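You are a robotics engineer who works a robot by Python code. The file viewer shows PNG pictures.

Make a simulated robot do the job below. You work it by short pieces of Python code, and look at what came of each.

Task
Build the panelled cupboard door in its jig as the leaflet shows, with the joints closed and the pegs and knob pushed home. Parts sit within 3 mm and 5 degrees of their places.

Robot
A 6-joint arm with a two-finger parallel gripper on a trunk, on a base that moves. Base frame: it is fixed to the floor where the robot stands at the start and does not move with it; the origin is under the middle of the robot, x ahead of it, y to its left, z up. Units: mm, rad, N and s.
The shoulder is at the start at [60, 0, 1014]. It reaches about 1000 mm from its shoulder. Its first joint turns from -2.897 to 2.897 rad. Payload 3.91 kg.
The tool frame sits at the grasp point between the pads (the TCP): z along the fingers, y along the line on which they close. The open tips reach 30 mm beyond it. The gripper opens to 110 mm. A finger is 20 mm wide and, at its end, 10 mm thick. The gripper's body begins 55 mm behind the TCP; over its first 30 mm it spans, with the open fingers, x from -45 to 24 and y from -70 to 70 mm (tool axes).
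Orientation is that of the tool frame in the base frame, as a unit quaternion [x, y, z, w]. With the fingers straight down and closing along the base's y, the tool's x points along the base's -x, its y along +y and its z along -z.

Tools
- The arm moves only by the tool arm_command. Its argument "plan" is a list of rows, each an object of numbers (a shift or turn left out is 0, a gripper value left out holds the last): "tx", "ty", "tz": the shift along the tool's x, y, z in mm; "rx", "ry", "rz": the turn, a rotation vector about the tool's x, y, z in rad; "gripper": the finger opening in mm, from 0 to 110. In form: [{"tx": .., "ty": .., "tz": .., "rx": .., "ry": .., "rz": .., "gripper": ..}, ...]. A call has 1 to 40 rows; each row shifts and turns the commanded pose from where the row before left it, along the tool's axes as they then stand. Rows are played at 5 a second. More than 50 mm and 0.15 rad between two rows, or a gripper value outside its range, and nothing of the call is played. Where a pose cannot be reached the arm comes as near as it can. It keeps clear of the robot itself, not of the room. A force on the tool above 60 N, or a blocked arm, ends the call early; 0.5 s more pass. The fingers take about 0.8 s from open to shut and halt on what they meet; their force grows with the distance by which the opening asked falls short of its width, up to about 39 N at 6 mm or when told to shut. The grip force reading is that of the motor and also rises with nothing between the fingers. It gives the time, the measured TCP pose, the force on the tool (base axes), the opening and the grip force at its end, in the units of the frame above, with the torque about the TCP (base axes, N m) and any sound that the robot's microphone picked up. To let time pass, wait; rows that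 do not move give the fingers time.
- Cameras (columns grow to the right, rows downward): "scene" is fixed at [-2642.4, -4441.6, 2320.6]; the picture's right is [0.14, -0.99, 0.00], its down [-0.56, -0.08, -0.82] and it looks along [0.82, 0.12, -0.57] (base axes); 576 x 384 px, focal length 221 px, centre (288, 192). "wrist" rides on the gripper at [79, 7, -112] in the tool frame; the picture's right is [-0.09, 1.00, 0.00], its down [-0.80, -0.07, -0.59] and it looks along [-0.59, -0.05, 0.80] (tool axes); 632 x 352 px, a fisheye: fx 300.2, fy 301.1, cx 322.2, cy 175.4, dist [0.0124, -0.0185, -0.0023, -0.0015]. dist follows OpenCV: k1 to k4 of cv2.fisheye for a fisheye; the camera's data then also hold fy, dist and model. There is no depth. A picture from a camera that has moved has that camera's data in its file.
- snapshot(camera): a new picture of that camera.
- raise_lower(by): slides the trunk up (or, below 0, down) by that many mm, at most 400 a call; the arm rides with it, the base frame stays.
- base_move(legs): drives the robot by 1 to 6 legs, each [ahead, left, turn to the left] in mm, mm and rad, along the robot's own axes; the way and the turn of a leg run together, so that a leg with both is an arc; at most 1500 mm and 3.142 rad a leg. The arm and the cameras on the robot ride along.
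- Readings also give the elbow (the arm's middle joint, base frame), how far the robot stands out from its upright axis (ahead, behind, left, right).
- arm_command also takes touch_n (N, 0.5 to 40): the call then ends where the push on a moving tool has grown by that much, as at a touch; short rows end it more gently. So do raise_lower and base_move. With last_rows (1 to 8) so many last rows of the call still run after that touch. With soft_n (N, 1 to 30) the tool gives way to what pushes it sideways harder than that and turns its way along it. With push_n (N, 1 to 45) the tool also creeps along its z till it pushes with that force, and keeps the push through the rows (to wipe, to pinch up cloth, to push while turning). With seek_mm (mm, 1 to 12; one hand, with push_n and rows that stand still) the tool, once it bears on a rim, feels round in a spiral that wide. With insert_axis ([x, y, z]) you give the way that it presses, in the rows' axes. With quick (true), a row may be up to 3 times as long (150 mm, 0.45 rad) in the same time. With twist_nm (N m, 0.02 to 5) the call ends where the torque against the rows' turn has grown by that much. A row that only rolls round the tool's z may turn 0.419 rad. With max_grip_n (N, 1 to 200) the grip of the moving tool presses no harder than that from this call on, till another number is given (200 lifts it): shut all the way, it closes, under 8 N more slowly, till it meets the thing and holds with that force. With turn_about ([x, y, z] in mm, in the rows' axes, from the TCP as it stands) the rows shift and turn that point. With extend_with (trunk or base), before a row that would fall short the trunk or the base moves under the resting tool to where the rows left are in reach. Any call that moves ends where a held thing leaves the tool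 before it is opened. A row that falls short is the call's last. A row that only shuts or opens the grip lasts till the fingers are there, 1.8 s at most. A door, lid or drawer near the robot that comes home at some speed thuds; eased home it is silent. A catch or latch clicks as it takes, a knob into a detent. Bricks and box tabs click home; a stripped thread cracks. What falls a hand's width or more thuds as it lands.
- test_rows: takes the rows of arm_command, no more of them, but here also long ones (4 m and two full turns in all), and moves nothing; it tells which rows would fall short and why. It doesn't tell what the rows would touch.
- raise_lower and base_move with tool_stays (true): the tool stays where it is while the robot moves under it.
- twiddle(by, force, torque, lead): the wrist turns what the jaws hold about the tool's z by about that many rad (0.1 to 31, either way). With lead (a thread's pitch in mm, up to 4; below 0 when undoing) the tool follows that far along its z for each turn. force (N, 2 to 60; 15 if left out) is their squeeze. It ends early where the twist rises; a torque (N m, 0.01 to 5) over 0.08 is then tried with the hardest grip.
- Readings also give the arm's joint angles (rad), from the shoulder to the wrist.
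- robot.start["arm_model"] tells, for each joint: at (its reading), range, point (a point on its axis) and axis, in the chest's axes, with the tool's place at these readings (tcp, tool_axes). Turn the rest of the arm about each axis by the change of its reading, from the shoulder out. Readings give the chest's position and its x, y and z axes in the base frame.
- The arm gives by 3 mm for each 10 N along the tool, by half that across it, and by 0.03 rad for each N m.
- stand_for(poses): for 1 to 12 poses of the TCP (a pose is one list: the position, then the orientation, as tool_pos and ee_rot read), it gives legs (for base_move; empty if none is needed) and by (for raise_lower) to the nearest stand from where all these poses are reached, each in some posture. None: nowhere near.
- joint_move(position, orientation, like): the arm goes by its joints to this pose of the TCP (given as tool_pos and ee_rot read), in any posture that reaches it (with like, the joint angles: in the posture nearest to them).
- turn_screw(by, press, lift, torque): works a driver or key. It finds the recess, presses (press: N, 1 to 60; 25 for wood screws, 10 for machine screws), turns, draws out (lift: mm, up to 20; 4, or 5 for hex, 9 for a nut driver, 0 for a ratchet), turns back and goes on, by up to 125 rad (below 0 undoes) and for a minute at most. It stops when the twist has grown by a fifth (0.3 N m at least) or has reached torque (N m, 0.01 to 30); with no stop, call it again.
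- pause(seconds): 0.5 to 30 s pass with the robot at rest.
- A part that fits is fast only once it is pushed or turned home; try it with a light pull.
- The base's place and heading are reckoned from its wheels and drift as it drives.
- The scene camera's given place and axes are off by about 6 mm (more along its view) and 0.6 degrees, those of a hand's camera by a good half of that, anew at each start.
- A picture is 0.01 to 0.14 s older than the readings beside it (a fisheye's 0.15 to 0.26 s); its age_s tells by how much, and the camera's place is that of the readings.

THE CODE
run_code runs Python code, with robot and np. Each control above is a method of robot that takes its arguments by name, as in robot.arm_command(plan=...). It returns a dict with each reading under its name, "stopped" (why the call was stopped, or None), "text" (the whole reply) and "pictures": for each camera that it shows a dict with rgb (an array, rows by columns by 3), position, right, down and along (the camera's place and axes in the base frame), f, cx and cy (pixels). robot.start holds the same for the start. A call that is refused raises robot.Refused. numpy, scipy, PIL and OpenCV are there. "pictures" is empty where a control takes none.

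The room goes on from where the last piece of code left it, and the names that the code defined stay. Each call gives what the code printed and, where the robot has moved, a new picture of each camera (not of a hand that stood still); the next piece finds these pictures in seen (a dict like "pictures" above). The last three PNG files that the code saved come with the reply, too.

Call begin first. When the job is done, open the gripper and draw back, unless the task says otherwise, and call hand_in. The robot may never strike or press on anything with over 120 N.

Request:
begin()

```text
The code runs in /workdir/runs/start0.
time_s: 0.0
tool_pos: [157.1, -437.2, 1133.1]
ee_rot: [0.0, 1.0, 0.0, 0.0]
ft_force: [-0.1, -0.5, -0.1]
wrist_torque: [0.04, 0.01, 0.0]
width: 110.4
finger_force: 0.1
joint angles: [1.206, 0.332, 0.0, 1.374, 0.0, 1.436, -1.206]
elbow: [94.3, -89.7, 1436.6]
trunk travel left (down, up): [-429.0, 111.0]
robot x, y, heading: [1.9, -2.7, 0.0]
stands out: [280.0, 280.0, 280.0, 508.0]
chest position: [-0.4, -0.9, 1013.8]
chest axes: [[1.0, 0.0, 0.0001], [0.0, 1.0, 0.0012], [-0.0001, -0.0012, 1.0]]
at 0 s; pictures: scene, wrist
```

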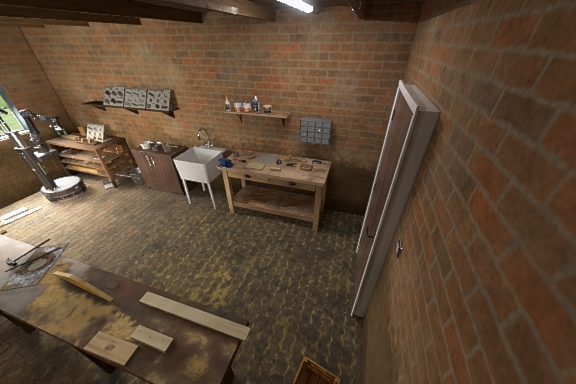

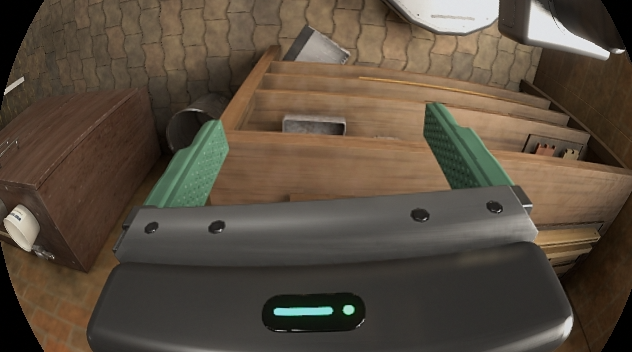

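```python
from PIL import Image
import cv2
s=robot.start
print({k:v for k,v in s.items() if k not in('pictures',)})
for c,p in s['pictures'].items():
    print(c,{k:v for k,v in p.items() if k!='rgb'})
im=Image.fromarray(s['pictures']['scene']['rgb']).crop((0,80,200,230)).resize((1200,900),Image.LANCZOS);im.save('a.png')
im=Image.fromarray(s['pictures']['wrist']['rgb']).resize((1264,704),Image.LANCZOS);im.save('b.png')
```

```text
{'stopped': None, 'text': 'time_s: 0.0\ntool_pos: [157.1, -437.2, 1133.1]\nee_rot: [0.0, 1.0, 0.0, 0.0]\nft_force: [-0.1, -0.5, -0.1]\nwrist_torque: [0.04, 0.01, 0.0]\nwidth: 110.4\nfinger_force: 0.1\njoint angles: [1.206, 0.332, 0.0, 1.374, 0.0, 1.436, -1.206]\nelbow: [94.3, -89.7, 1436.6]\ntrunk travel left (down, up): [-429.0, 111.0]\nrobot x, y, heading: [1.9, -2.7, 0.0]\nstands out: [280.0, 280.0, 280.0, 508.0]\nchest position: [-0.4, -0.9, 1013.8]\nchest axes: [[1.0, 0.0, 0.0001], [0.0, 1.0, 0.0012], [-0.0001, -0.0012, 1.0]]', 'time_s': 0.0, 'tool_pos': [157.1, -437.2, 1133.1], 'ee_rot': [0.0, 1.0, 0.0, 0.0], 'ft_force': [-0.1, -0.5, -0.1], 'wrist_torque': [0.04, 0.01, 0.0], 'width': 110.4, 'finger_force': 0.1, 'joint angles': [1.206, 0.332, 0.0, 1.374, 0.0, 1.436, -1.206], 'elbow': [94.3, -89.7, 1436.6], 'trunk travel left (down, up)': [-429.0, 111.0], 'robot x, y, heading': [1.9, -2.7, 0.0], 'stands out': [280.0, 280.0, 280.0, 508.0], 'chest position': [-0.4, -0.9, 1013.8], 'chest axes': [[1.0, 0.0, 0.0001], [0.0, 1.0, 0.0012], [-0.0001, -0.0012, 1.0]], 'arm_model': {'at': [1.20567, 0.33161, 0.0, 1.37375, -0.00017, 1.43606, -1.20567], 'range': [[-2.86234, 2.86234], [-1.46608, 2.05949], [0.0, 0.0], [0.03491, 2.6529], [-2.86234, 2.86234], [-2.00713, 2.00713], [-3.00197, 3.00197]], 'point': [[60.1, 1.0, -179.9], [60.1, 1.2, 0.1], [75.1, -37.8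, 122.1], [93.3, -84.9, 423.1], [131.7, -185.3, 358.2], [157.5, -435.2, 325.6], [157.5, -435.3, 255.6]], 'axis': [[-0.0001, -0.0012, -1.0], [0.9341, 0.3571, -0.0006], [0.0, 0.0, 0.0], [0.9341, 0.3571, -0.0006], [0.3538, -0.9258, -0.1331], [0.9341, 0.3571, -0.0007], [-0.0001, -0.0015, -1.0]], 'slides': [False, False, False, False, False, False, False], 'tcp': [157.4, -435.5, 120.6], 'tool_axes': [[-1.0, 0.0, 0.0001], [0.0, 1.0, -0.0015], [-0.0001, -0.0015, -1.0]]}}
scene {'position': array([-2642.4, -4441.6,  2320.6]), 'right': array([ 0.1438, -0.9896,  0.    ]), 'down': array([-0.5607, -0.0815, -0.824 ]), 'along': array([ 0.8155,  0.1185, -0.5666]), 'f': 220.7, 'cx': 288.0, 'cy': 192.0, 'age_s': 0.039}
wrist {'position': array([  79.1, -431.3, 1245. ]), 'right': array([8.800e-02, 9.961e-01, 1.000e-04]), 'down': array([ 0.8003, -0.0709,  0.5954]), 'along': array([ 0.5931, -0.0522, -0.8034]), 'f': 300.2, 'cx': 322.2, 'cy': 175.4, 'fy': 301.1, 'dist': array([ 0.0124, -0.0185, -0.0023, -0.0015]), 'model': 'fisheye', 'age_s': 0.191}
at 0 s; pictures: a.png, b.png
```

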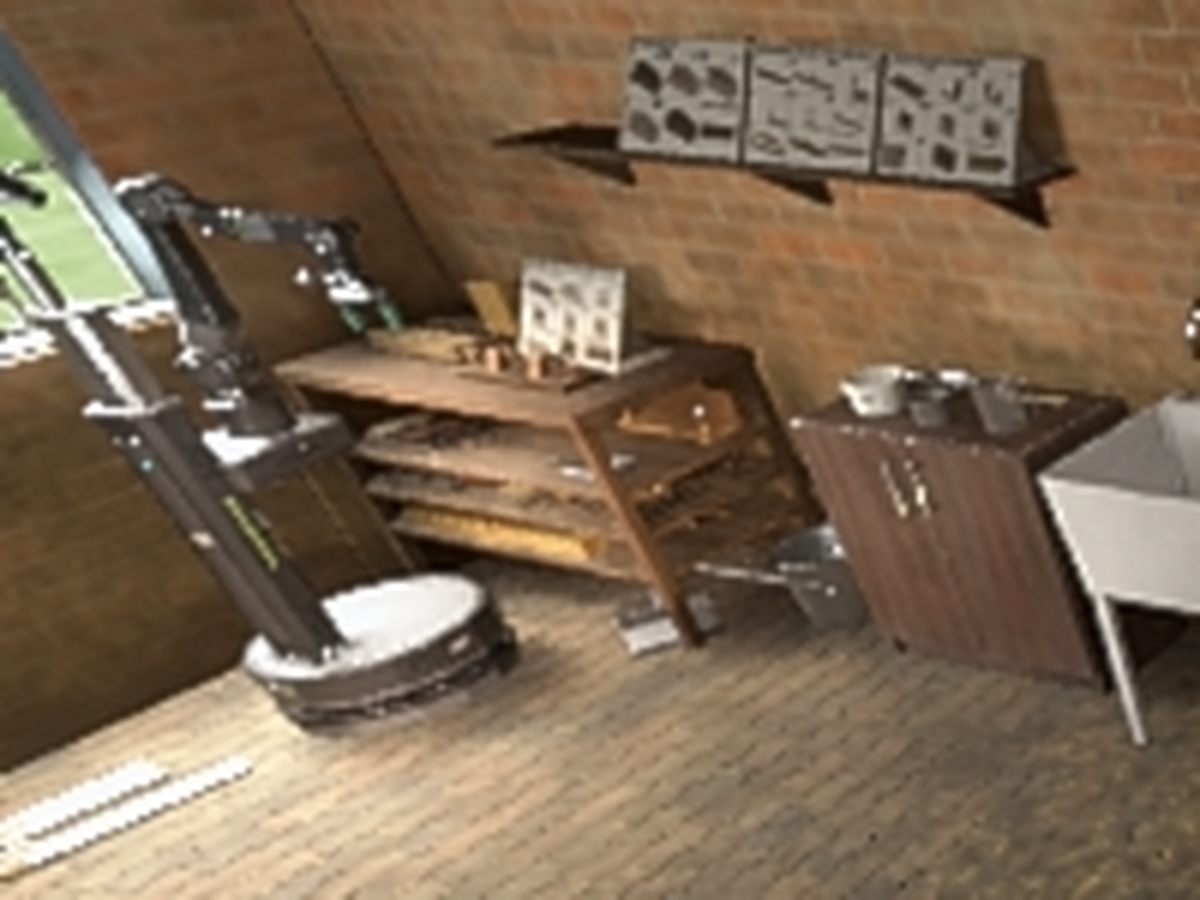

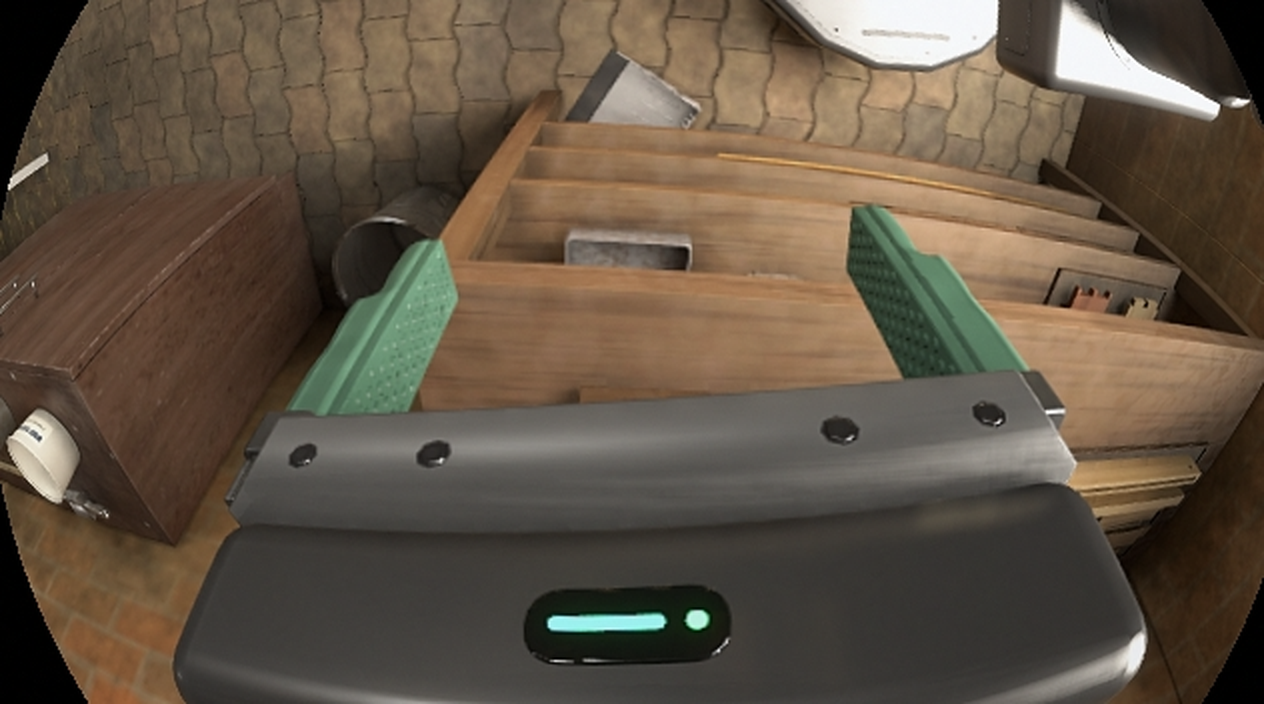

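```python
from scipy.spatial.transform import Rotation as Rot
from scipy.optimize import least_squares
import pickle, time
np.set_printoptions(precision=2,suppress=True)
def ray(p,u,v):
    if p.get('model')=='fisheye':
        K=np.array([[p['f'],0,p['cx']],[0,p['fy'],p['cy']],[0,0,1]])
        x=(u-p['cx'])/p['f'];y=(v-p['cy'])/p['fy']
        td=np.hypot(x,y);k=p['dist'];t=td
        for i in range(20):
            t=td/(1+k[0]*t**2+k[1]*t**4+k[2]*t**6+k[3]*t**8)
        if td<1e-9: d=np.array([0,0,1.])
        else: d=np.array([np.sin(t)*x/td,np.sin(t)*y/td,np.cos(t)])
    else:
        d=np.array([(u-p['cx'])/p['f'],(v-p['cy'])/p['f'],1]);d/=np.linalg.norm(d)
    return np.array(p['position']),d[0]*np.array(p['right'])+d[1]*np.array(p['down'])+d[2]*np.array(p['along'])
def proj(p,X):
    X=np.asarray(X,float);d=X-np.array(p['position'])
    x=d@p['right'];y=d@p['down'];z=d@p['along']
    if p.get('model')=='fisheye':
        r=np.hypot(x,y)+1e-12;t=np.arctan2(r,z);k=p['dist']
        td=t*(1+k[0]*t**2+k[1]*t**4+k[2]*t**6+k[3]*t**8)
        return np.stack([p['cx']+p['f']*td*x/r,p['cy']+p['fy']*td*y/r],-1)
    return np.stack([p['cx']+p['f']*x/z,p['cy']+p['f']*y/z],-1)
def tri(obs):
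    A=np.zeros((3,3));b=np.zeros(3)
    for p,u,v in obs:
        o,d=ray(p,u,v);M=np.eye(3)-np.outer(d,d);A+=M;b+=M@o
    X=np.linalg.solve(A,b)
    return X,[np.round(proj(p,X)-[u,v],1) for p,u,v in obs]
def onz(p,u,v,z):
    o,d=ray(p,u,v);return o+d*(z-o[2])/d[2]
S0=s['pictures']
print(tri([(S0['wrist'],222,131),(S0['scene'],95.5,148.3)]))
print(tri([(S0['wrist'],275,46),(S0['scene'],695/6,80+645/6)]))
for z in (750,800,850,900):
  print(z,[onz(S0['wrist'],u,v,z) for u,v in[(222,131),(420,141),(631,172)]],[onz(S0['scene'],u/6,80+v/6,z) for u,v in[(573,410),(275,372),(750,350),(615,372),(520,352)]])
```

```text
(array([ 350.56, -659.91,  776.05]), [array([-6.3, 20.4]), array([-1.7,  1.9])])
(array([ 347.12, -664.83,   -5.01]), [array([-2.8,  6.3]), array([-1.5,  0.9])])
750 [array([ 321.86, -646.3 ,  750.  ]), array([ 377.98, -264.91,  750.  ]), array([522.11, 575.58, 750.  ])] [array([ 474.97, -558.45,  750.  ]), array([601.73, 613.55, 750.  ]), array([ 984.16, -714.01,  750.  ]), array([ 754.37, -436.86,  750.  ]), array([861.51,   7.47, 750.  ])]
800 [array([ 297.33, -624.58,  800.  ]), array([ 347.79, -281.72,  800.  ]), array([477.36, 473.88, 800.  ])] [array([ 375.73, -682.07,  800.  ]), array([498.45, 452.62, 800.  ]), array([ 868.71, -832.68,  800.  ]), array([ 646.23, -564.35,  800.  ]), array([ 749.96, -134.17,  800.  ])]
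850 [array([ 272.81, -602.87,  850.  ]), array([ 317.6 , -298.52,  850.  ]), array([432.61, 372.17, 850.  ])] [array([ 276.49, -805.69,  850.  ]), array([395.18, 291.69, 850.  ]), array([ 753.25, -951.35,  850.  ]), array([ 538.09, -691.84,  850.  ]), array([ 638.41, -275.8 ,  850.  ])]
900 [array([ 248.29, -581.15,  900.  ]), array([ 287.41, -315.33,  900.  ]), array([387.86, 270.47, 900.  ])] [array([ 177.25, -929.31,  900.  ]), array([291.9 , 130.76, 900.  ]), array([  637.8 , -1070.02,   900.  ]), array([ 429.96, -819.33,  900.  ]), array([ 526.87, -417.44,  900.  ])]
at 0 s; pictures: none, as the robot has not moved
```

```python
ST={'r':s}
def upd(r):
    if 'tool_pos' in r: ST['r']=r
    return r
def pos(): return np.array(ST['r']['tool_pos'],float)
def rot(): return Rot.from_quat(ST['r']['ee_rot'])
def brief(r):
    R=Rot.from_quat(r['ee_rot'])
    print('pos',r['tool_pos'],'z',R.as_matrix()[:,2].round(3).tolist(),'y',R.as_matrix()[:,1].round(3).tolist(),'F',r['ft_force'],'T',r['wrist_torque'],'w',r['width'],'gf',r['finger_force'],'stop',r['stopped'],'t',r['time_s'])
    t=r['text']
    extra=[l for l in t.split('\n') if not any(l.startswith(k) for k in('time_s','tool_pos','ee_rot','ft_force','wrist_torque','width','finger_force','joint angles','elbow','trunk travel','robot x','stands out','chest'))]
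    if extra: print('   ',extra)
def rows_to(p0,R0,p1,R1,step=40,astep=0.12,g=None):
    dR=(R0.inv()*R1).as_rotvec()
    n=int(max(1,np.ceil(np.linalg.norm(p1-p0)/step),np.ceil(np.linalg.norm(dR)/astep)))
    rows=[]
    for i in range(n):
        Ri=R0*Rot.from_rotvec(dR*i/n)
        t=Ri.inv().apply((p1-p0)/n);w=dR/n
        row=dict(tx=t[0],ty=t[1],tz=t[2],rx=w[0],ry=w[1],rz=w[2])
        row={k:float(v) for k,v in row.items()}
        if g is not None: row['gripper']=float(g)
        rows.append(row)
    return rows
def go(p=None,R=None,step=40,astep=0.12,g=None,q=False,test=True,**kw):
    p0,R0=pos(),rot()
    p=p0 if p is None else np.array(p,float);R=R0 if R is None else R
    rows=rows_to(p0,R0,p,R,step,astep,g)
    for i in range(0,len(rows),40):
        r=upd(robot.arm_command(plan=rows[i:i+40],**kw))
        if r['stopped']: break
    if not q or r['stopped']: brief(r)
    return r
def test(p,R=None):
    R=rot() if R is None else R
    rows=rows_to(pos(),rot(),np.array(p,float),R,100,0.3)
    return robot.test_rows(plan=rows)['text']
RD=Rot.from_quat([0,1,0,0])
def ori(yaw=0,pitch=0,roll=0):
    # yaw about base z (deg); pitch>0 tips fingers forward (+x at yaw 0)
    return Rot.from_euler('z',yaw,degrees=True)*Rot.from_euler('y',-pitch,degrees=True)*Rot.from_euler('x',roll,degrees=True)*RD
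PICS={}
def snap(name,cam='wrist',save=True,scale=2):
    r=robot.snapshot(camera=cam);p=r['pictures'][cam];p=dict(p);p['tp']=pos();p['tR']=rot().as_matrix();PICS[name]=p
    if save: Image.fromarray(p['rgb']).resize((p['rgb'].shape[1]*scale,p['rgb'].shape[0]*scale),Image.LANCZOS).save(name+'.png')
    return p
print(test([380,-250,1300],ori(0,15)))
r=go([380,-250,1300],ori(0,15))
p=snap('o1')
```

```text
every row is in reach
pos [379.8, -247.2, 1300.2] z [0.254, -0.004, -0.967] y [-0.001, 1.0, -0.004] F [-0.3, 0.0, -0.4] T [0.01, 0.02, -0.01] w 110.4 gf 0.0 stop None t 2.3
    ["joints allow a turn about the tool's z of: [3.491, -2.443]"]
at 2 s; pictures: scene, wrist, o1.png
```

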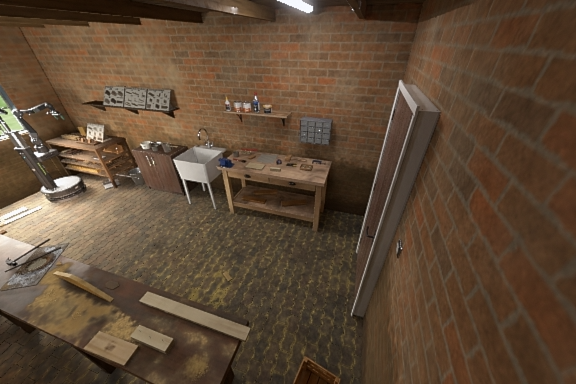

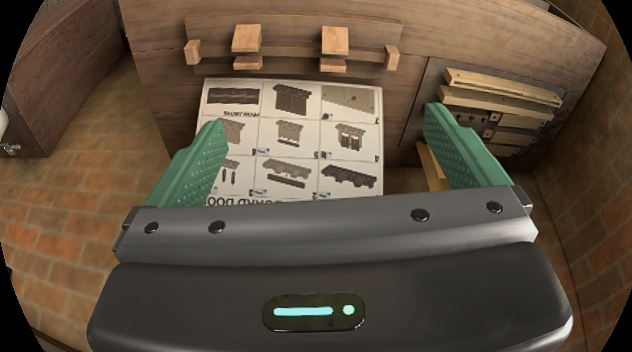

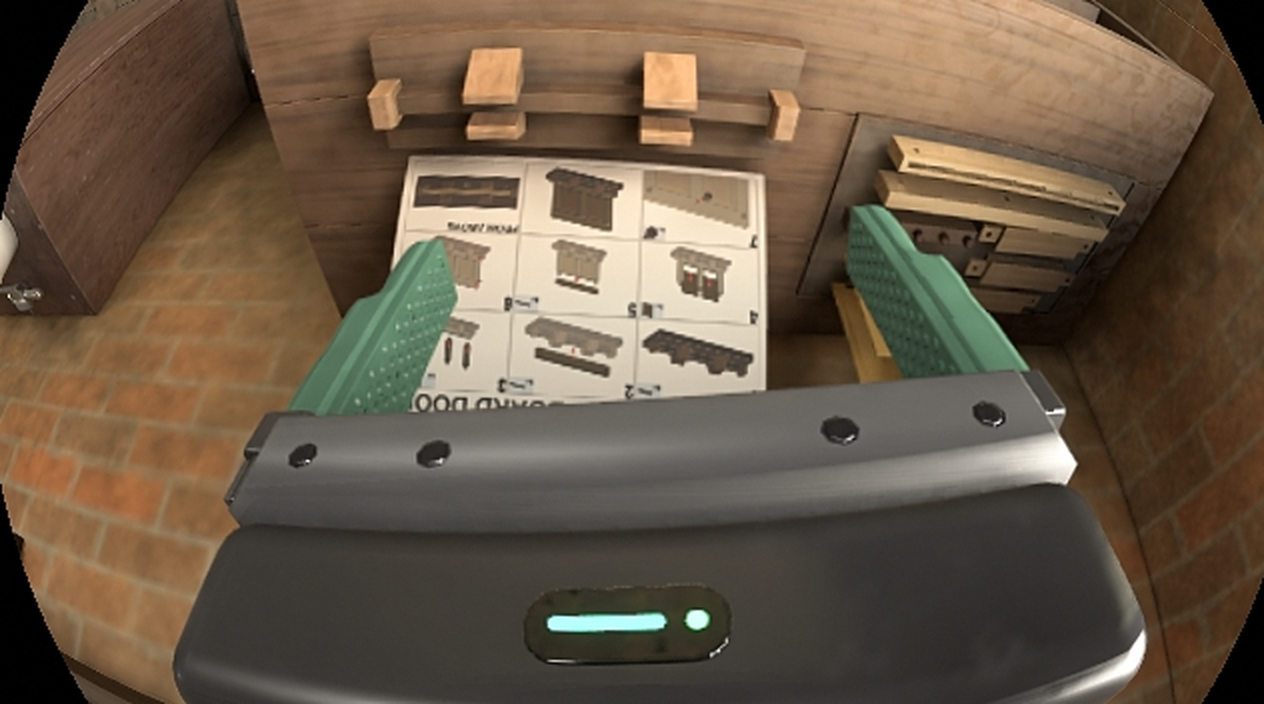

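```python
p=PICS['o1']
print(tri([(S0['wrist'],290,195),(p,185,17)]))
print(tri([(S0['wrist'],631,172),(p,606,46)]))
print(tri([(S0['wrist'],599,236),(p,563,99)]))
for z in (800,820,840):
  print(z,[onz(p,u,v,z) for u,v in[(205,78),(383,87),(185,17),(402,21),(429,57),(399,147),(606,46)]])
```

```text
(array([ 453.4 , -529.07,  796.73]), [array([-0.6,  0.6]), array([ 0.6, -0.6])])
(array([543.03, 654.14, 722.37]), [array([ 2.9, -1.3]), array([-3.3,  0.9])])
(array([688.49, 403.4 , 843.28]), [array([ 1.6, -0.9]), array([-1.9,  0.8])])
800 [array([ 613.62, -532.3 ,  800.  ]), array([ 688.28, -117.33,  800.  ]), array([ 453.35, -529.14,  800.  ]), array([518.81, -83.52, 800.  ]), array([607.2 , -13.63, 800.  ]), array([899.34, -57.15, 800.  ]), array([505.3, 565.3, 800. ])]
820 [array([ 602.12, -522.36,  820.  ]), array([ 674.24, -121.52,  820.  ]), array([ 447.31, -519.32,  820.  ]), array([510.54, -88.87, 820.  ]), array([595.91, -21.35, 820.  ]), array([878.11, -63.39, 820.  ]), array([497.49, 537.86, 820.  ])]
840 [array([ 590.61, -512.43,  840.  ]), array([ 660.19, -125.71,  840.  ]), array([ 441.26, -509.49,  840.  ]), array([502.27, -94.21, 840.  ]), array([584.63, -29.07, 840.  ]), array([856.88, -69.64, 840.  ]), array([489.68, 510.43, 840.  ])]
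at 2 s; pictures: none, as the robot has not moved
```

```python
p=PICS['o1']
tR=p['tR'];CT=tR.T@(p['position']-p['tp']);CR=tR.T@np.stack([p['right'],p['down'],p['along']],1)
print(CT,CR)
def look(cam,tgt,off=22,yaw=None):
    cam=np.array(cam,float);d=np.array(tgt,float)-cam
    if yaw is None:
        yaw=np.degrees(np.arctan2(d[1],d[0]));h=np.hypot(d[0],d[1])
    else:
        h=d[0]*np.cos(np.radians(yaw))+d[1]*np.sin(np.radians(yaw))
    ang=np.degrees(np.arctan2(h,-d[2]))
    R=ori(yaw,ang-off)
    return cam-R.apply(CT),R
def up(name,scale=2,crop=None,out=None):
    a=PICS[name]['rgb']
    if crop is not None: a=a[crop[1]:crop[3],crop[0]:crop[2]]
    Image.fromarray(a[::-1,::-1]).resize((a.shape[1]*scale,a.shape[0]*scale),Image.LANCZOS).save((out or name)+'.png')
P,R=look([400,-285,1130],[700,-335,940])
print(P,test(P,R))
go(P,R)
snap('l1',save=False);up('l1')
```

```text
[  78.44    6.48 -110.77] [[-0.09 -0.8  -0.59]
 [ 1.   -0.07 -0.05]
 [-0.   -0.6   0.8 ]]
[ 525.76 -312.53 1086.51] every row is in reach
pos [526.2, -316.9, 1086.7] z [0.58, -0.096, -0.809] y [0.165, 0.986, 0.001] F [-1.0, -0.3, 0.5] T [0.04, 0.01, -0.01] w 110.4 gf 0.1 stop None t 4.8
    ["joints allow a turn about the tool's z of: [3.491, -2.269]"]
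at 5 s; pictures: scene, wrist, l1.png
```

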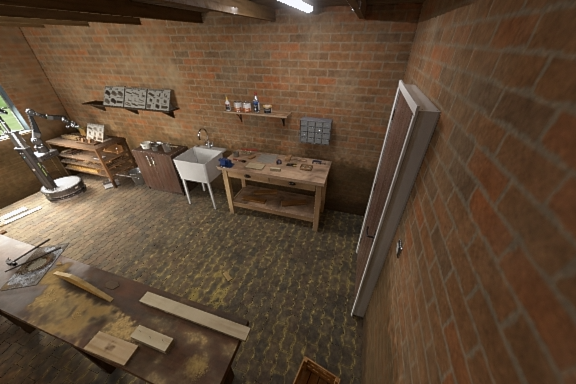

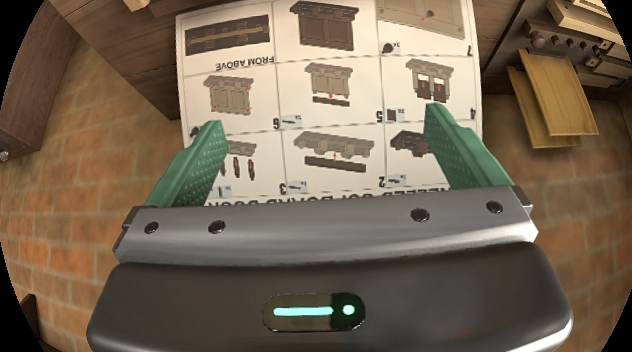

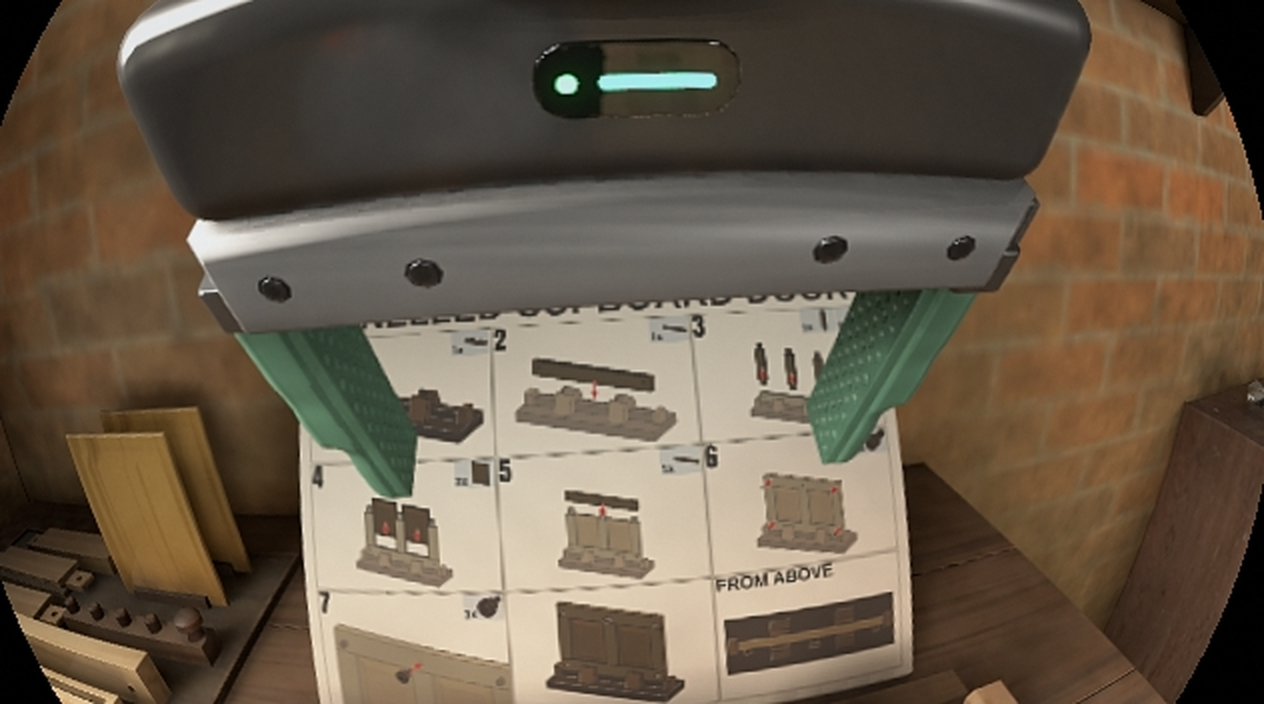

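```python
a,b=PICS['o1'],PICS['l1']
G=[]
for o,l in [((320.5,119.5),(380,55.5)),((260.5,116.5),(275.5,62.5)),((257,156.5),(280,129)),((319,159),(383,121.5)),((205,78),(176,14))]:
    X,e=tri([(a,*o),(b,*l)]);print(X,e);G.append(X)
G=np.array(G)
```

```text
[ 712.19 -270.88  878.07] [array([-0.7,  0.3]), array([ 1.1, -0.7])]
[ 680.05 -400.27  885.84] [array([-1.1, -0.3]), array([1.9, 0.1])]
[ 734.87 -413.38  952.64] [array([-1.4, -0.4]), array([2.4, 0.1])]
[ 763.75 -280.13  948.84] [array([-0.9,  0.2]), array([ 1.4, -0.5])]
[ 611.54 -532.1   800.88] [array([-0.3, -0.5]), array([0.7, 0.6])]
at 5 s; pictures: none, as the robot has not moved
```

```python
lu=(G[1]-G[0]+G[2]-G[3]);lu[2]=0;lu/=np.linalg.norm(lu)
lv=(G[3]-G[0]+G[2]-G[1]);lv-=lu*(lv@lu);lv/=np.linalg.norm(lv)
ln=np.cross(lu,lv);print(lu,lv,ln)
L0=G[:4].mean(0)
def rect(p,C,u,v,w,h,res=0.25):
    xs=np.arange(-w/2,w/2,res);ys=np.arange(h/2,-h/2,-res)
    X=np.array(C)[None,None]+xs[None,:,None]*np.array(u)+ys[:,None,None]*np.array(v)
    m=proj(p,X).astype(np.float32)
    return cv2.remap(p['rgb'],m[...,0],m[...,1],cv2.INTER_CUBIC)
cells={}
def cell(r,c,D=215,ang=50):
    C=L0+lu*134*(c-1)+lv*87*(1-r)
    h=np.array([-ln[0],-ln[1],0]);h/=np.linalg.norm(h)
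    d=h*np.sin(np.radians(ang))-np.array([0,0,1])*np.cos(np.radians(ang))
    P,R=look(C-D*d,C,off=24)
    t=test(P,R)
    if 'every' not in t: print(t);return
    go(P,R,q=True);robot.pause(seconds=0.5)
    p=snap(f'c{r}{c}',save=False)
    cells[r,c]=rect(p,C,lu,lv,160,110,0.25)
for r,c in[(0,1),(0,0),(1,0),(1,1),(1,2),(0,2)]: cell(r,c)
Image.fromarray(np.vstack([np.hstack([cells[0,0],cells[0,1]]),np.hstack([cells[0,2],cells[1,0]])])).save('a.png')
Image.fromarray(np.hstack([cells[1,1],cells[1,2]])).save('b.png')
```

```text
[-0.23 -0.97  0.  ] [ 0.6  -0.14  0.78] [-0.76  0.18  0.62]
at 15 s; pictures: scene, wrist, a.png, b.png
```

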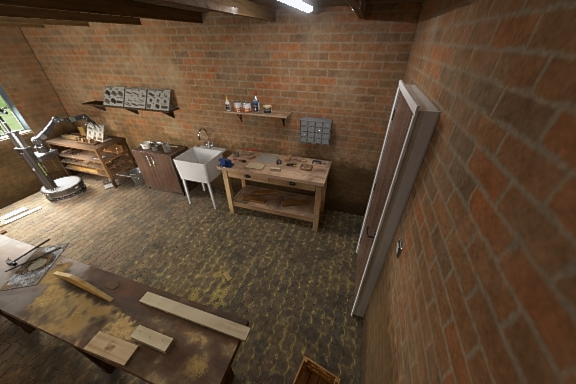

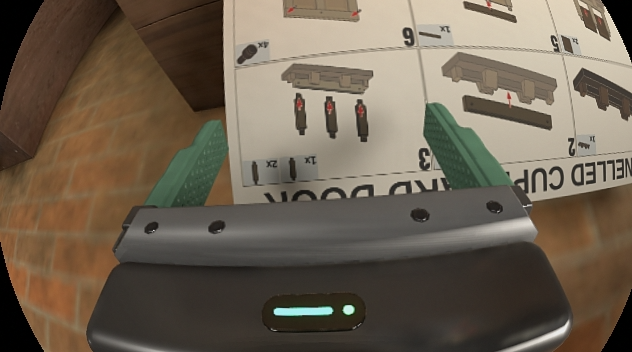

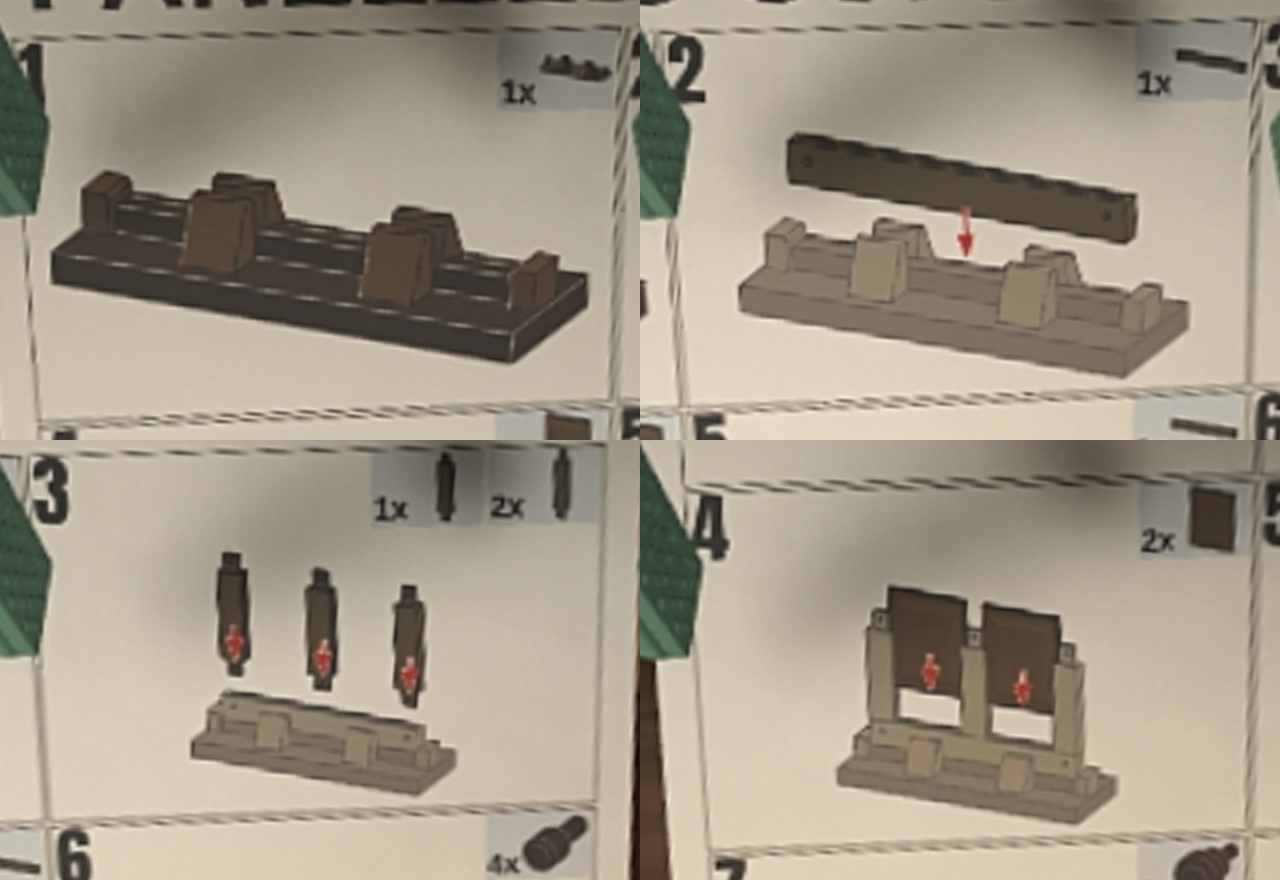

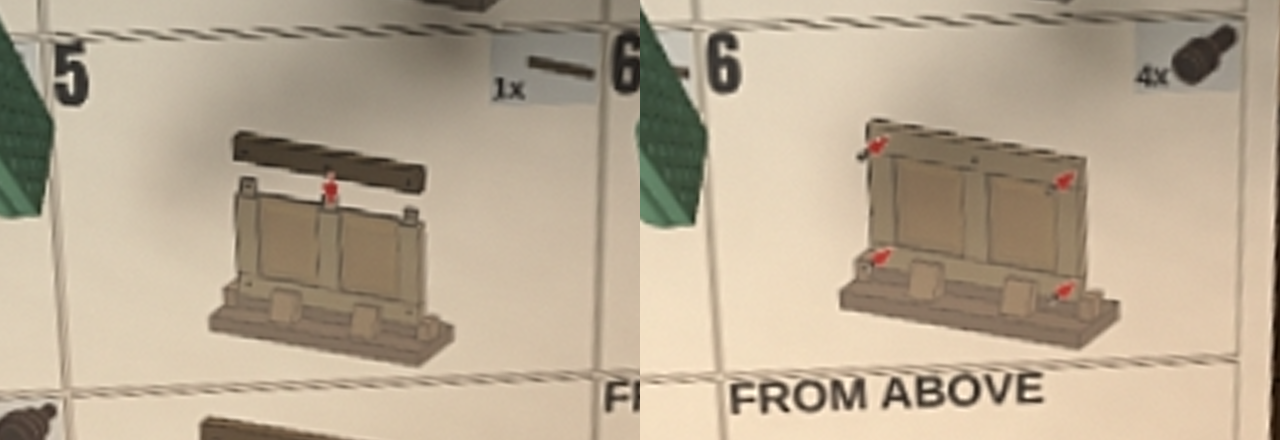

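```python
for r,c in[(2,2),(2,1),(2,0)]: cell(r,c,D=225,ang=40)
Image.fromarray(np.vstack([np.hstack([cells[2,0],cells[2,1]]),np.hstack([cells[2,2],cells[2,2]*0])])).save('a.png')
up('c22');up('c20')
```

```text
at 21 s; pictures: scene, wrist, a.png, c22.png, c20.png
```

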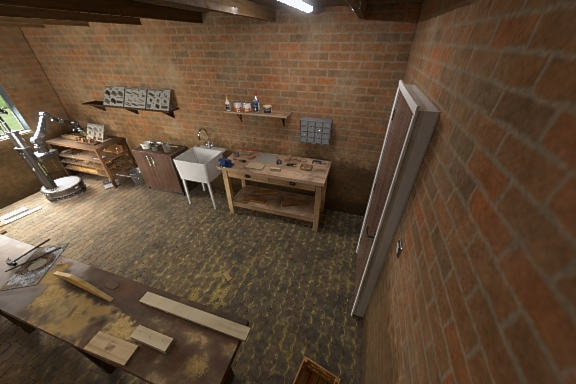

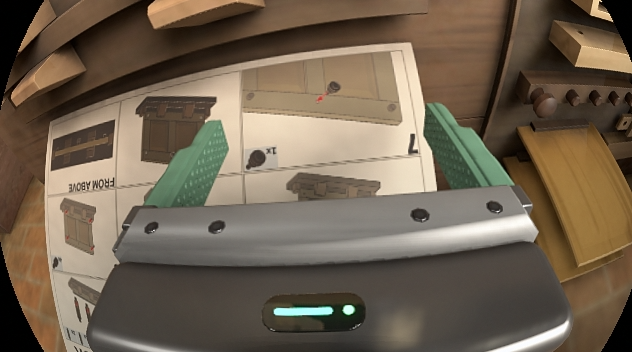

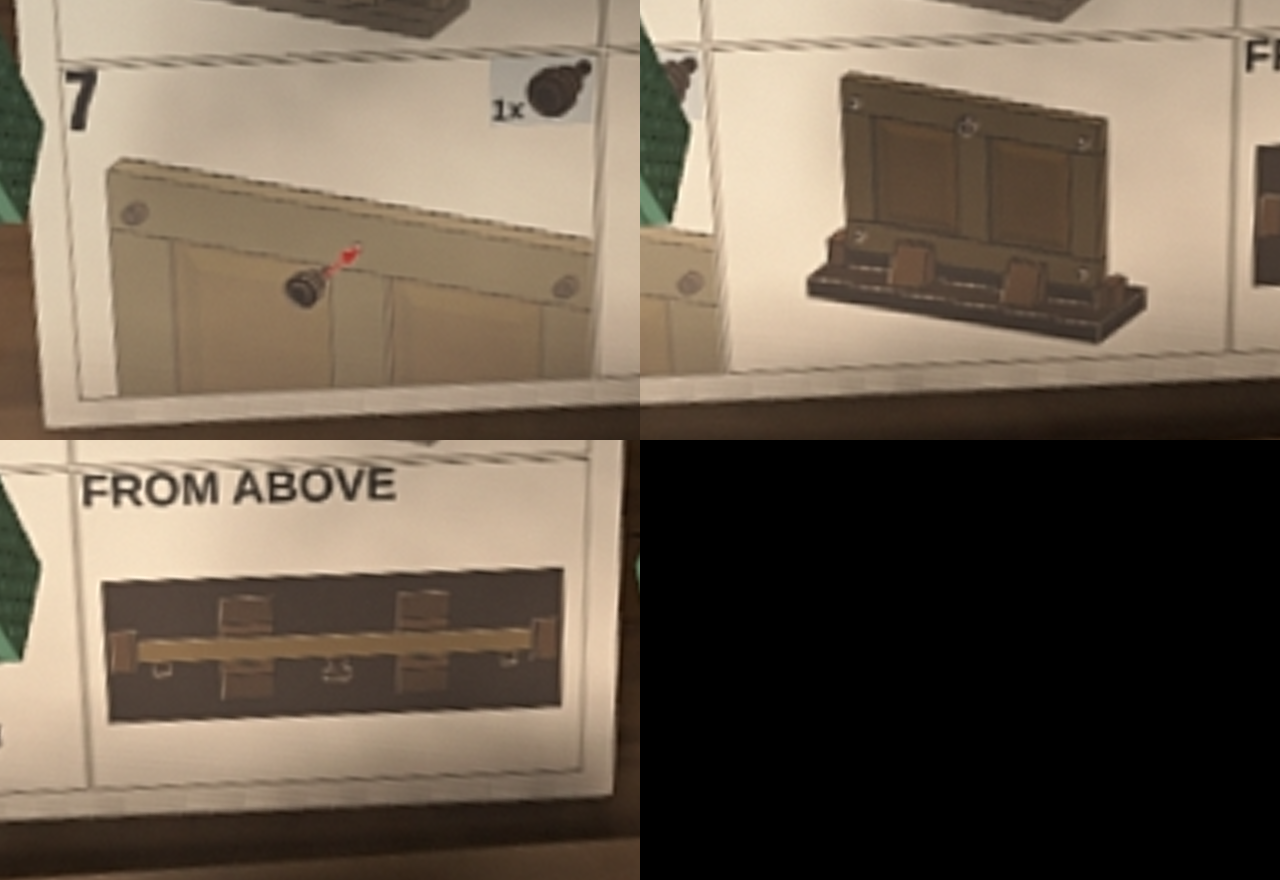

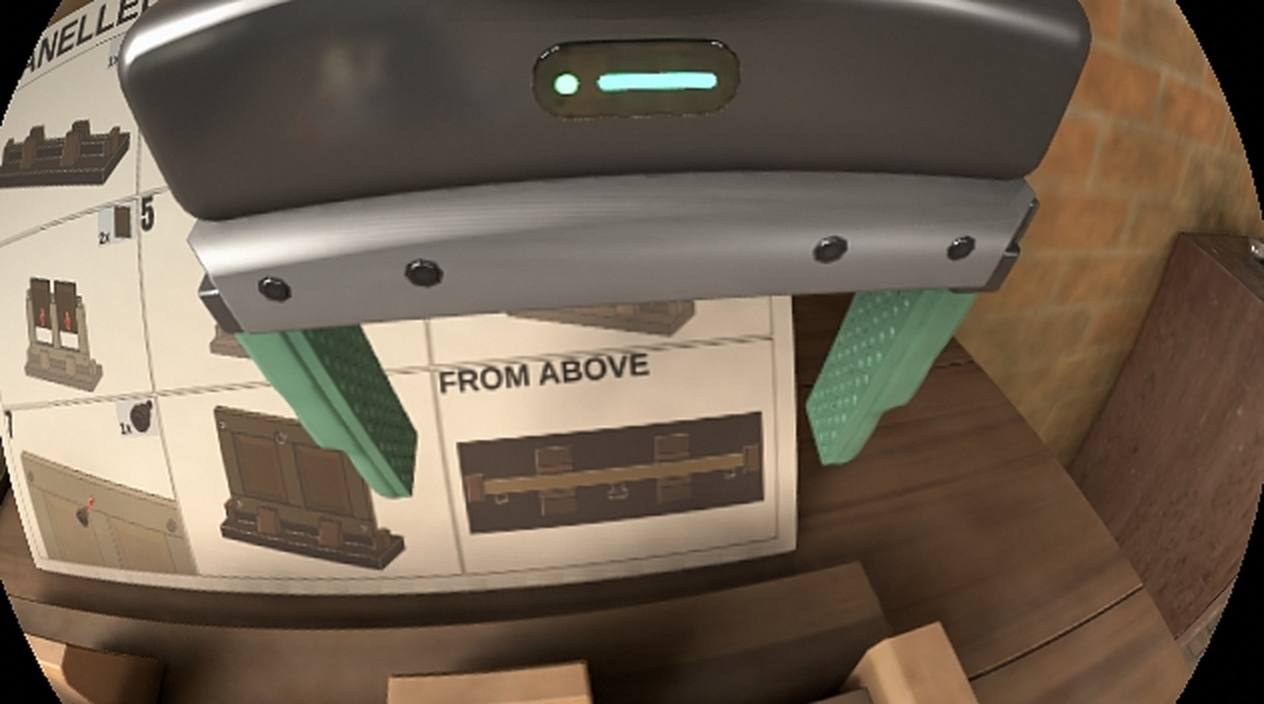

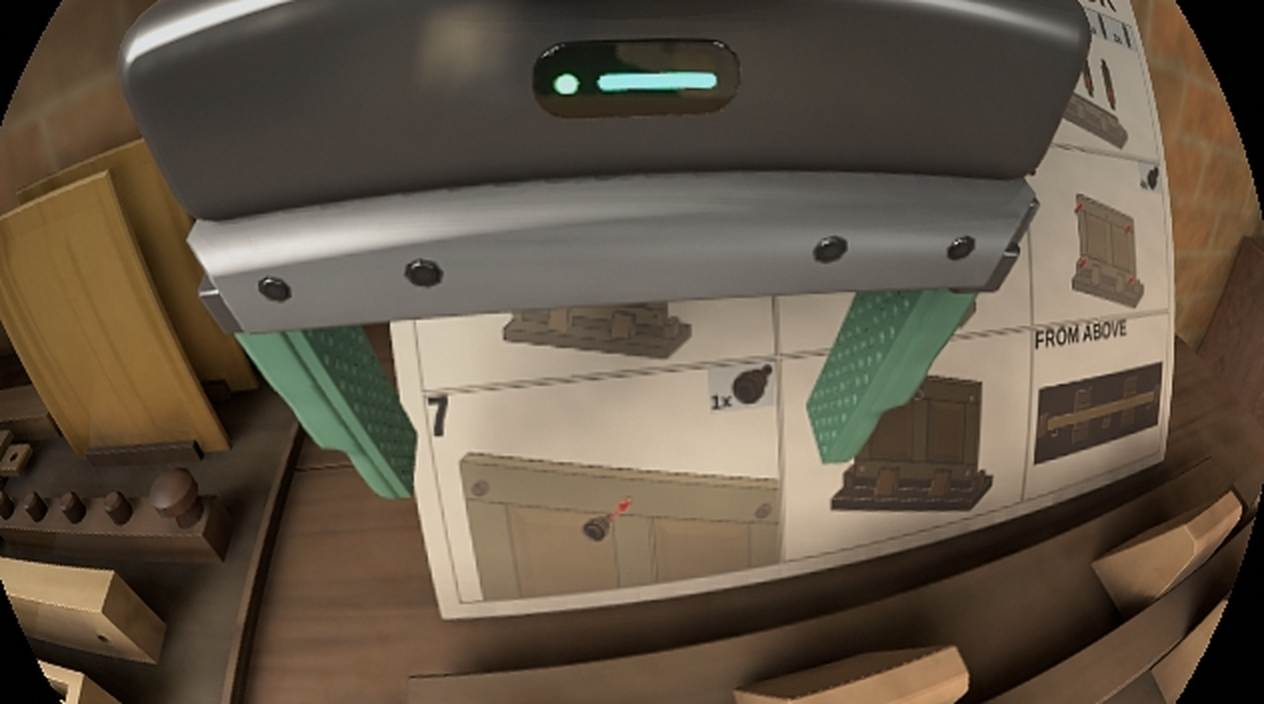

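```python
go(pos()+[-60,0,180],q=True)
P,R=look([560,190,1250],[720,170,800],yaw=-10)
print(P,test(P,R));go(P,R);robot.pause(seconds=0.5)
snap('t1',save=False);up('t1')
P,R=look([420,210,1120],[720,170,820],yaw=-10)
print(P,test(P,R));go(P,R);robot.pause(seconds=0.5)
snap('t2',save=False);up('t2')
```

```text
[ 631.67  170.78 1136.16] every row is in reach
pos [633.3, 171.7, 1136.1] z [-0.042, 0.002, -0.999] y [0.173, 0.985, -0.006] F [0.3, 0.3, 0.5] T [0.0, 0.0, -0.02] w 110.4 gf 0.1 stop None t 25.3
    ["joints allow a turn about the tool's z of: [2.443, -3.491]"]
[ 532.88  183.51 1049.15] every row is in reach
pos [533.2, 182.0, 1050.3] z [0.389, -0.066, -0.919] y [0.174, 0.985, 0.003] F [-0.7, -0.1, -0.2] T [0.02, -0.03, -0.02] w 110.4 gf 0.1 stop None t 27.3
    ["joints allow a turn about the tool's z of: [1.92, -4.014]"]
at 28 s; pictures: scene, wrist, t1.png, t2.png
```

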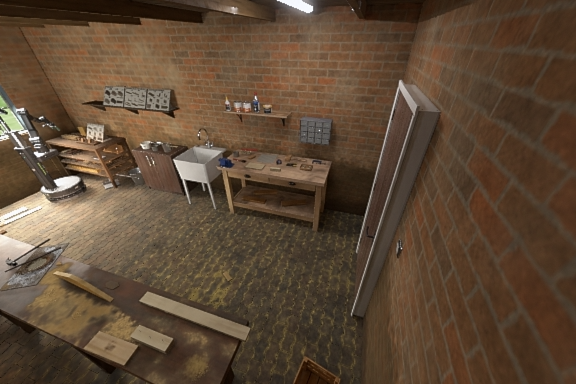

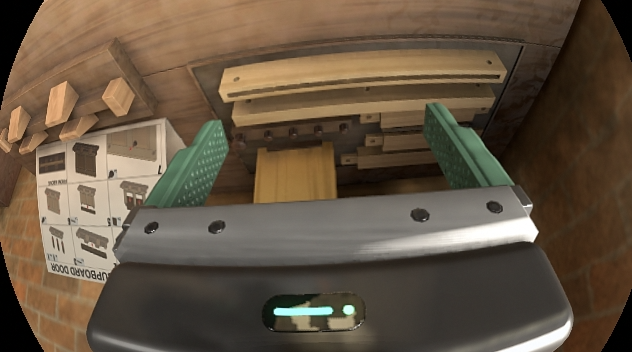

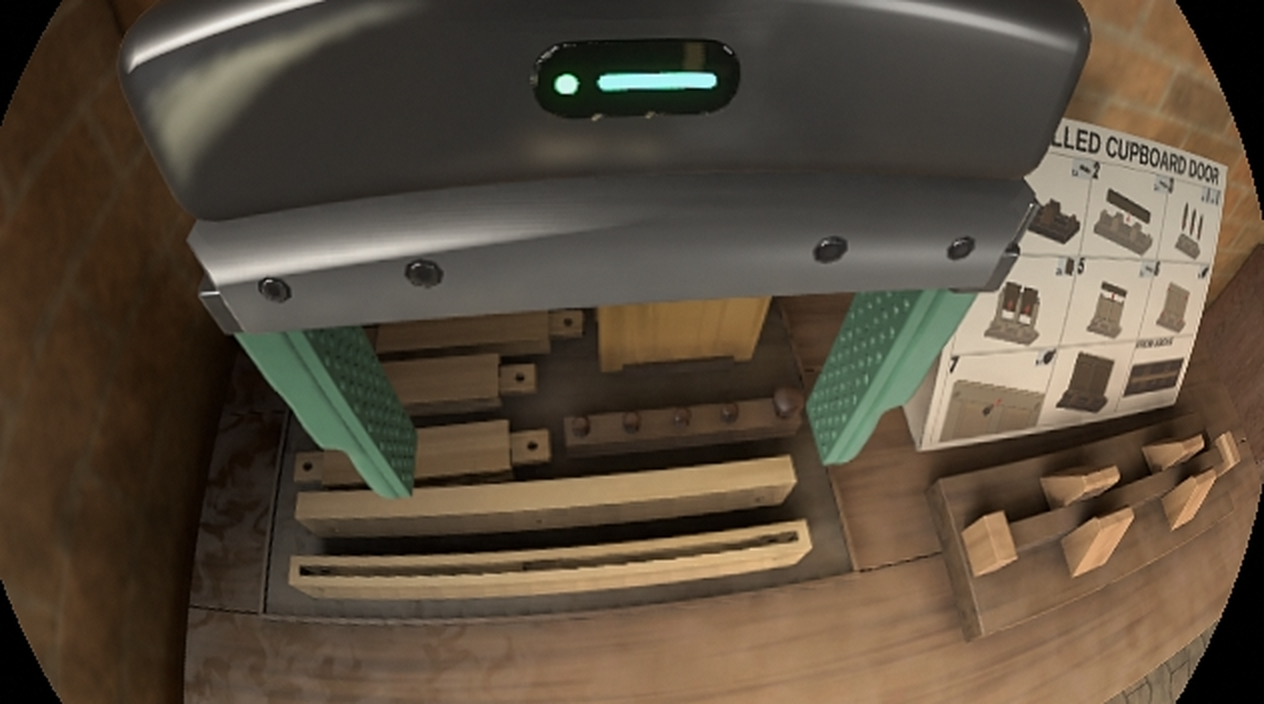

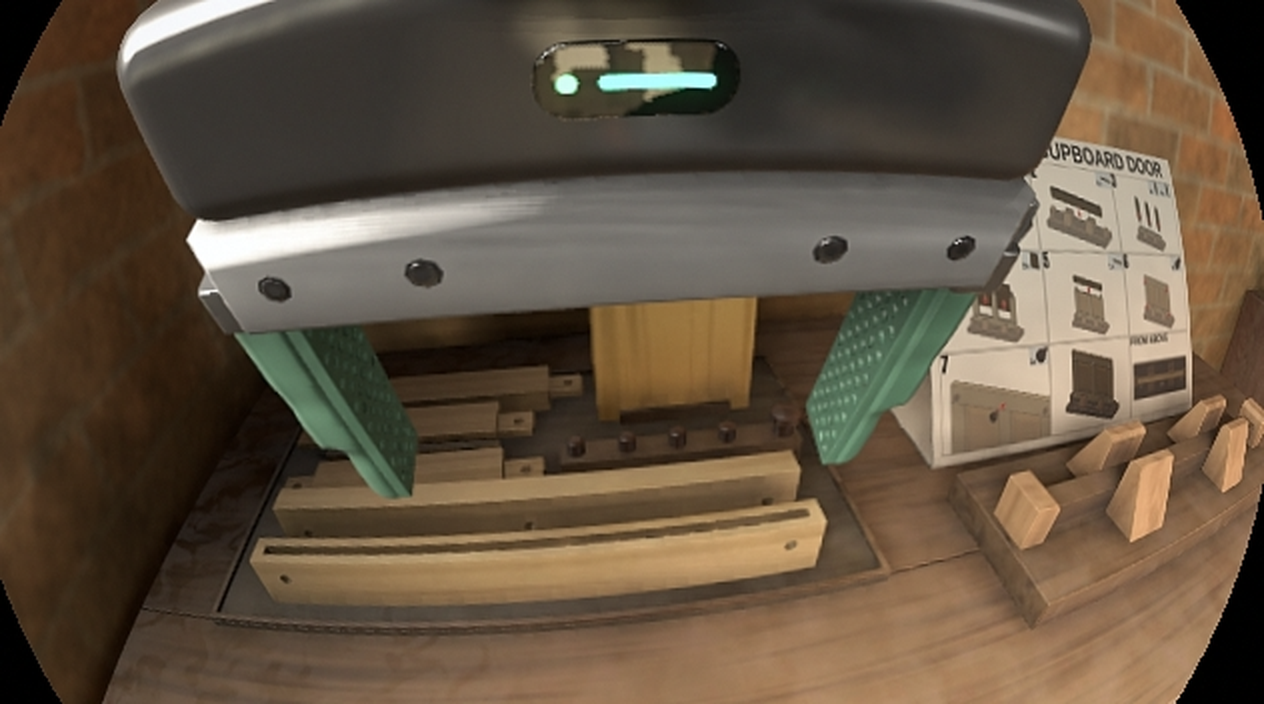

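```python
def view(name,cam,tgt,yaw=None,off=22,show=True):
    P,R=look(cam,tgt,off=off,yaw=yaw)
    t=test(P,R)
    if 'every' not in t: print(name,t);return False
    go(P,R,q=True);r=upd(robot.pause(seconds=0.6))
    snap(name,save=False)
    if show: up(name)
    print(name,pos(),ST['r']['joint angles'],ST['r']['chest position'])
    return True
view('t3',[620,290,1110],[740,270,810],yaw=-10)
view('t4',[700,300,1110],[800,280,810],yaw=-10)
view('t5',[560,100,1100],[680,80,830],yaw=-10)
```

```text
t3 [695.7 269.6 998.7] [-0.496, 0.99, 0.0, 0.682, -0.005, 1.466, 0.675] [2.3, 1.4, 1013.7]
t4 would fall short: row 1 (row 1: joint 3 at its end (1 is at the shoulder); short by 5.0 mm and 0.0 rad; the last pose is in reach with the trunk moved by 50.0 mm; with extend_with the robot looks for a place from which the rows are in reach)
t5 [643.   79.7 992.4] [-0.251, 0.742, 0.0, 1.166, -0.014, 1.206, 0.433] [3.1, -0.2, 1013.8]
at 32 s; pictures: scene, wrist, t3.png, t5.png
```

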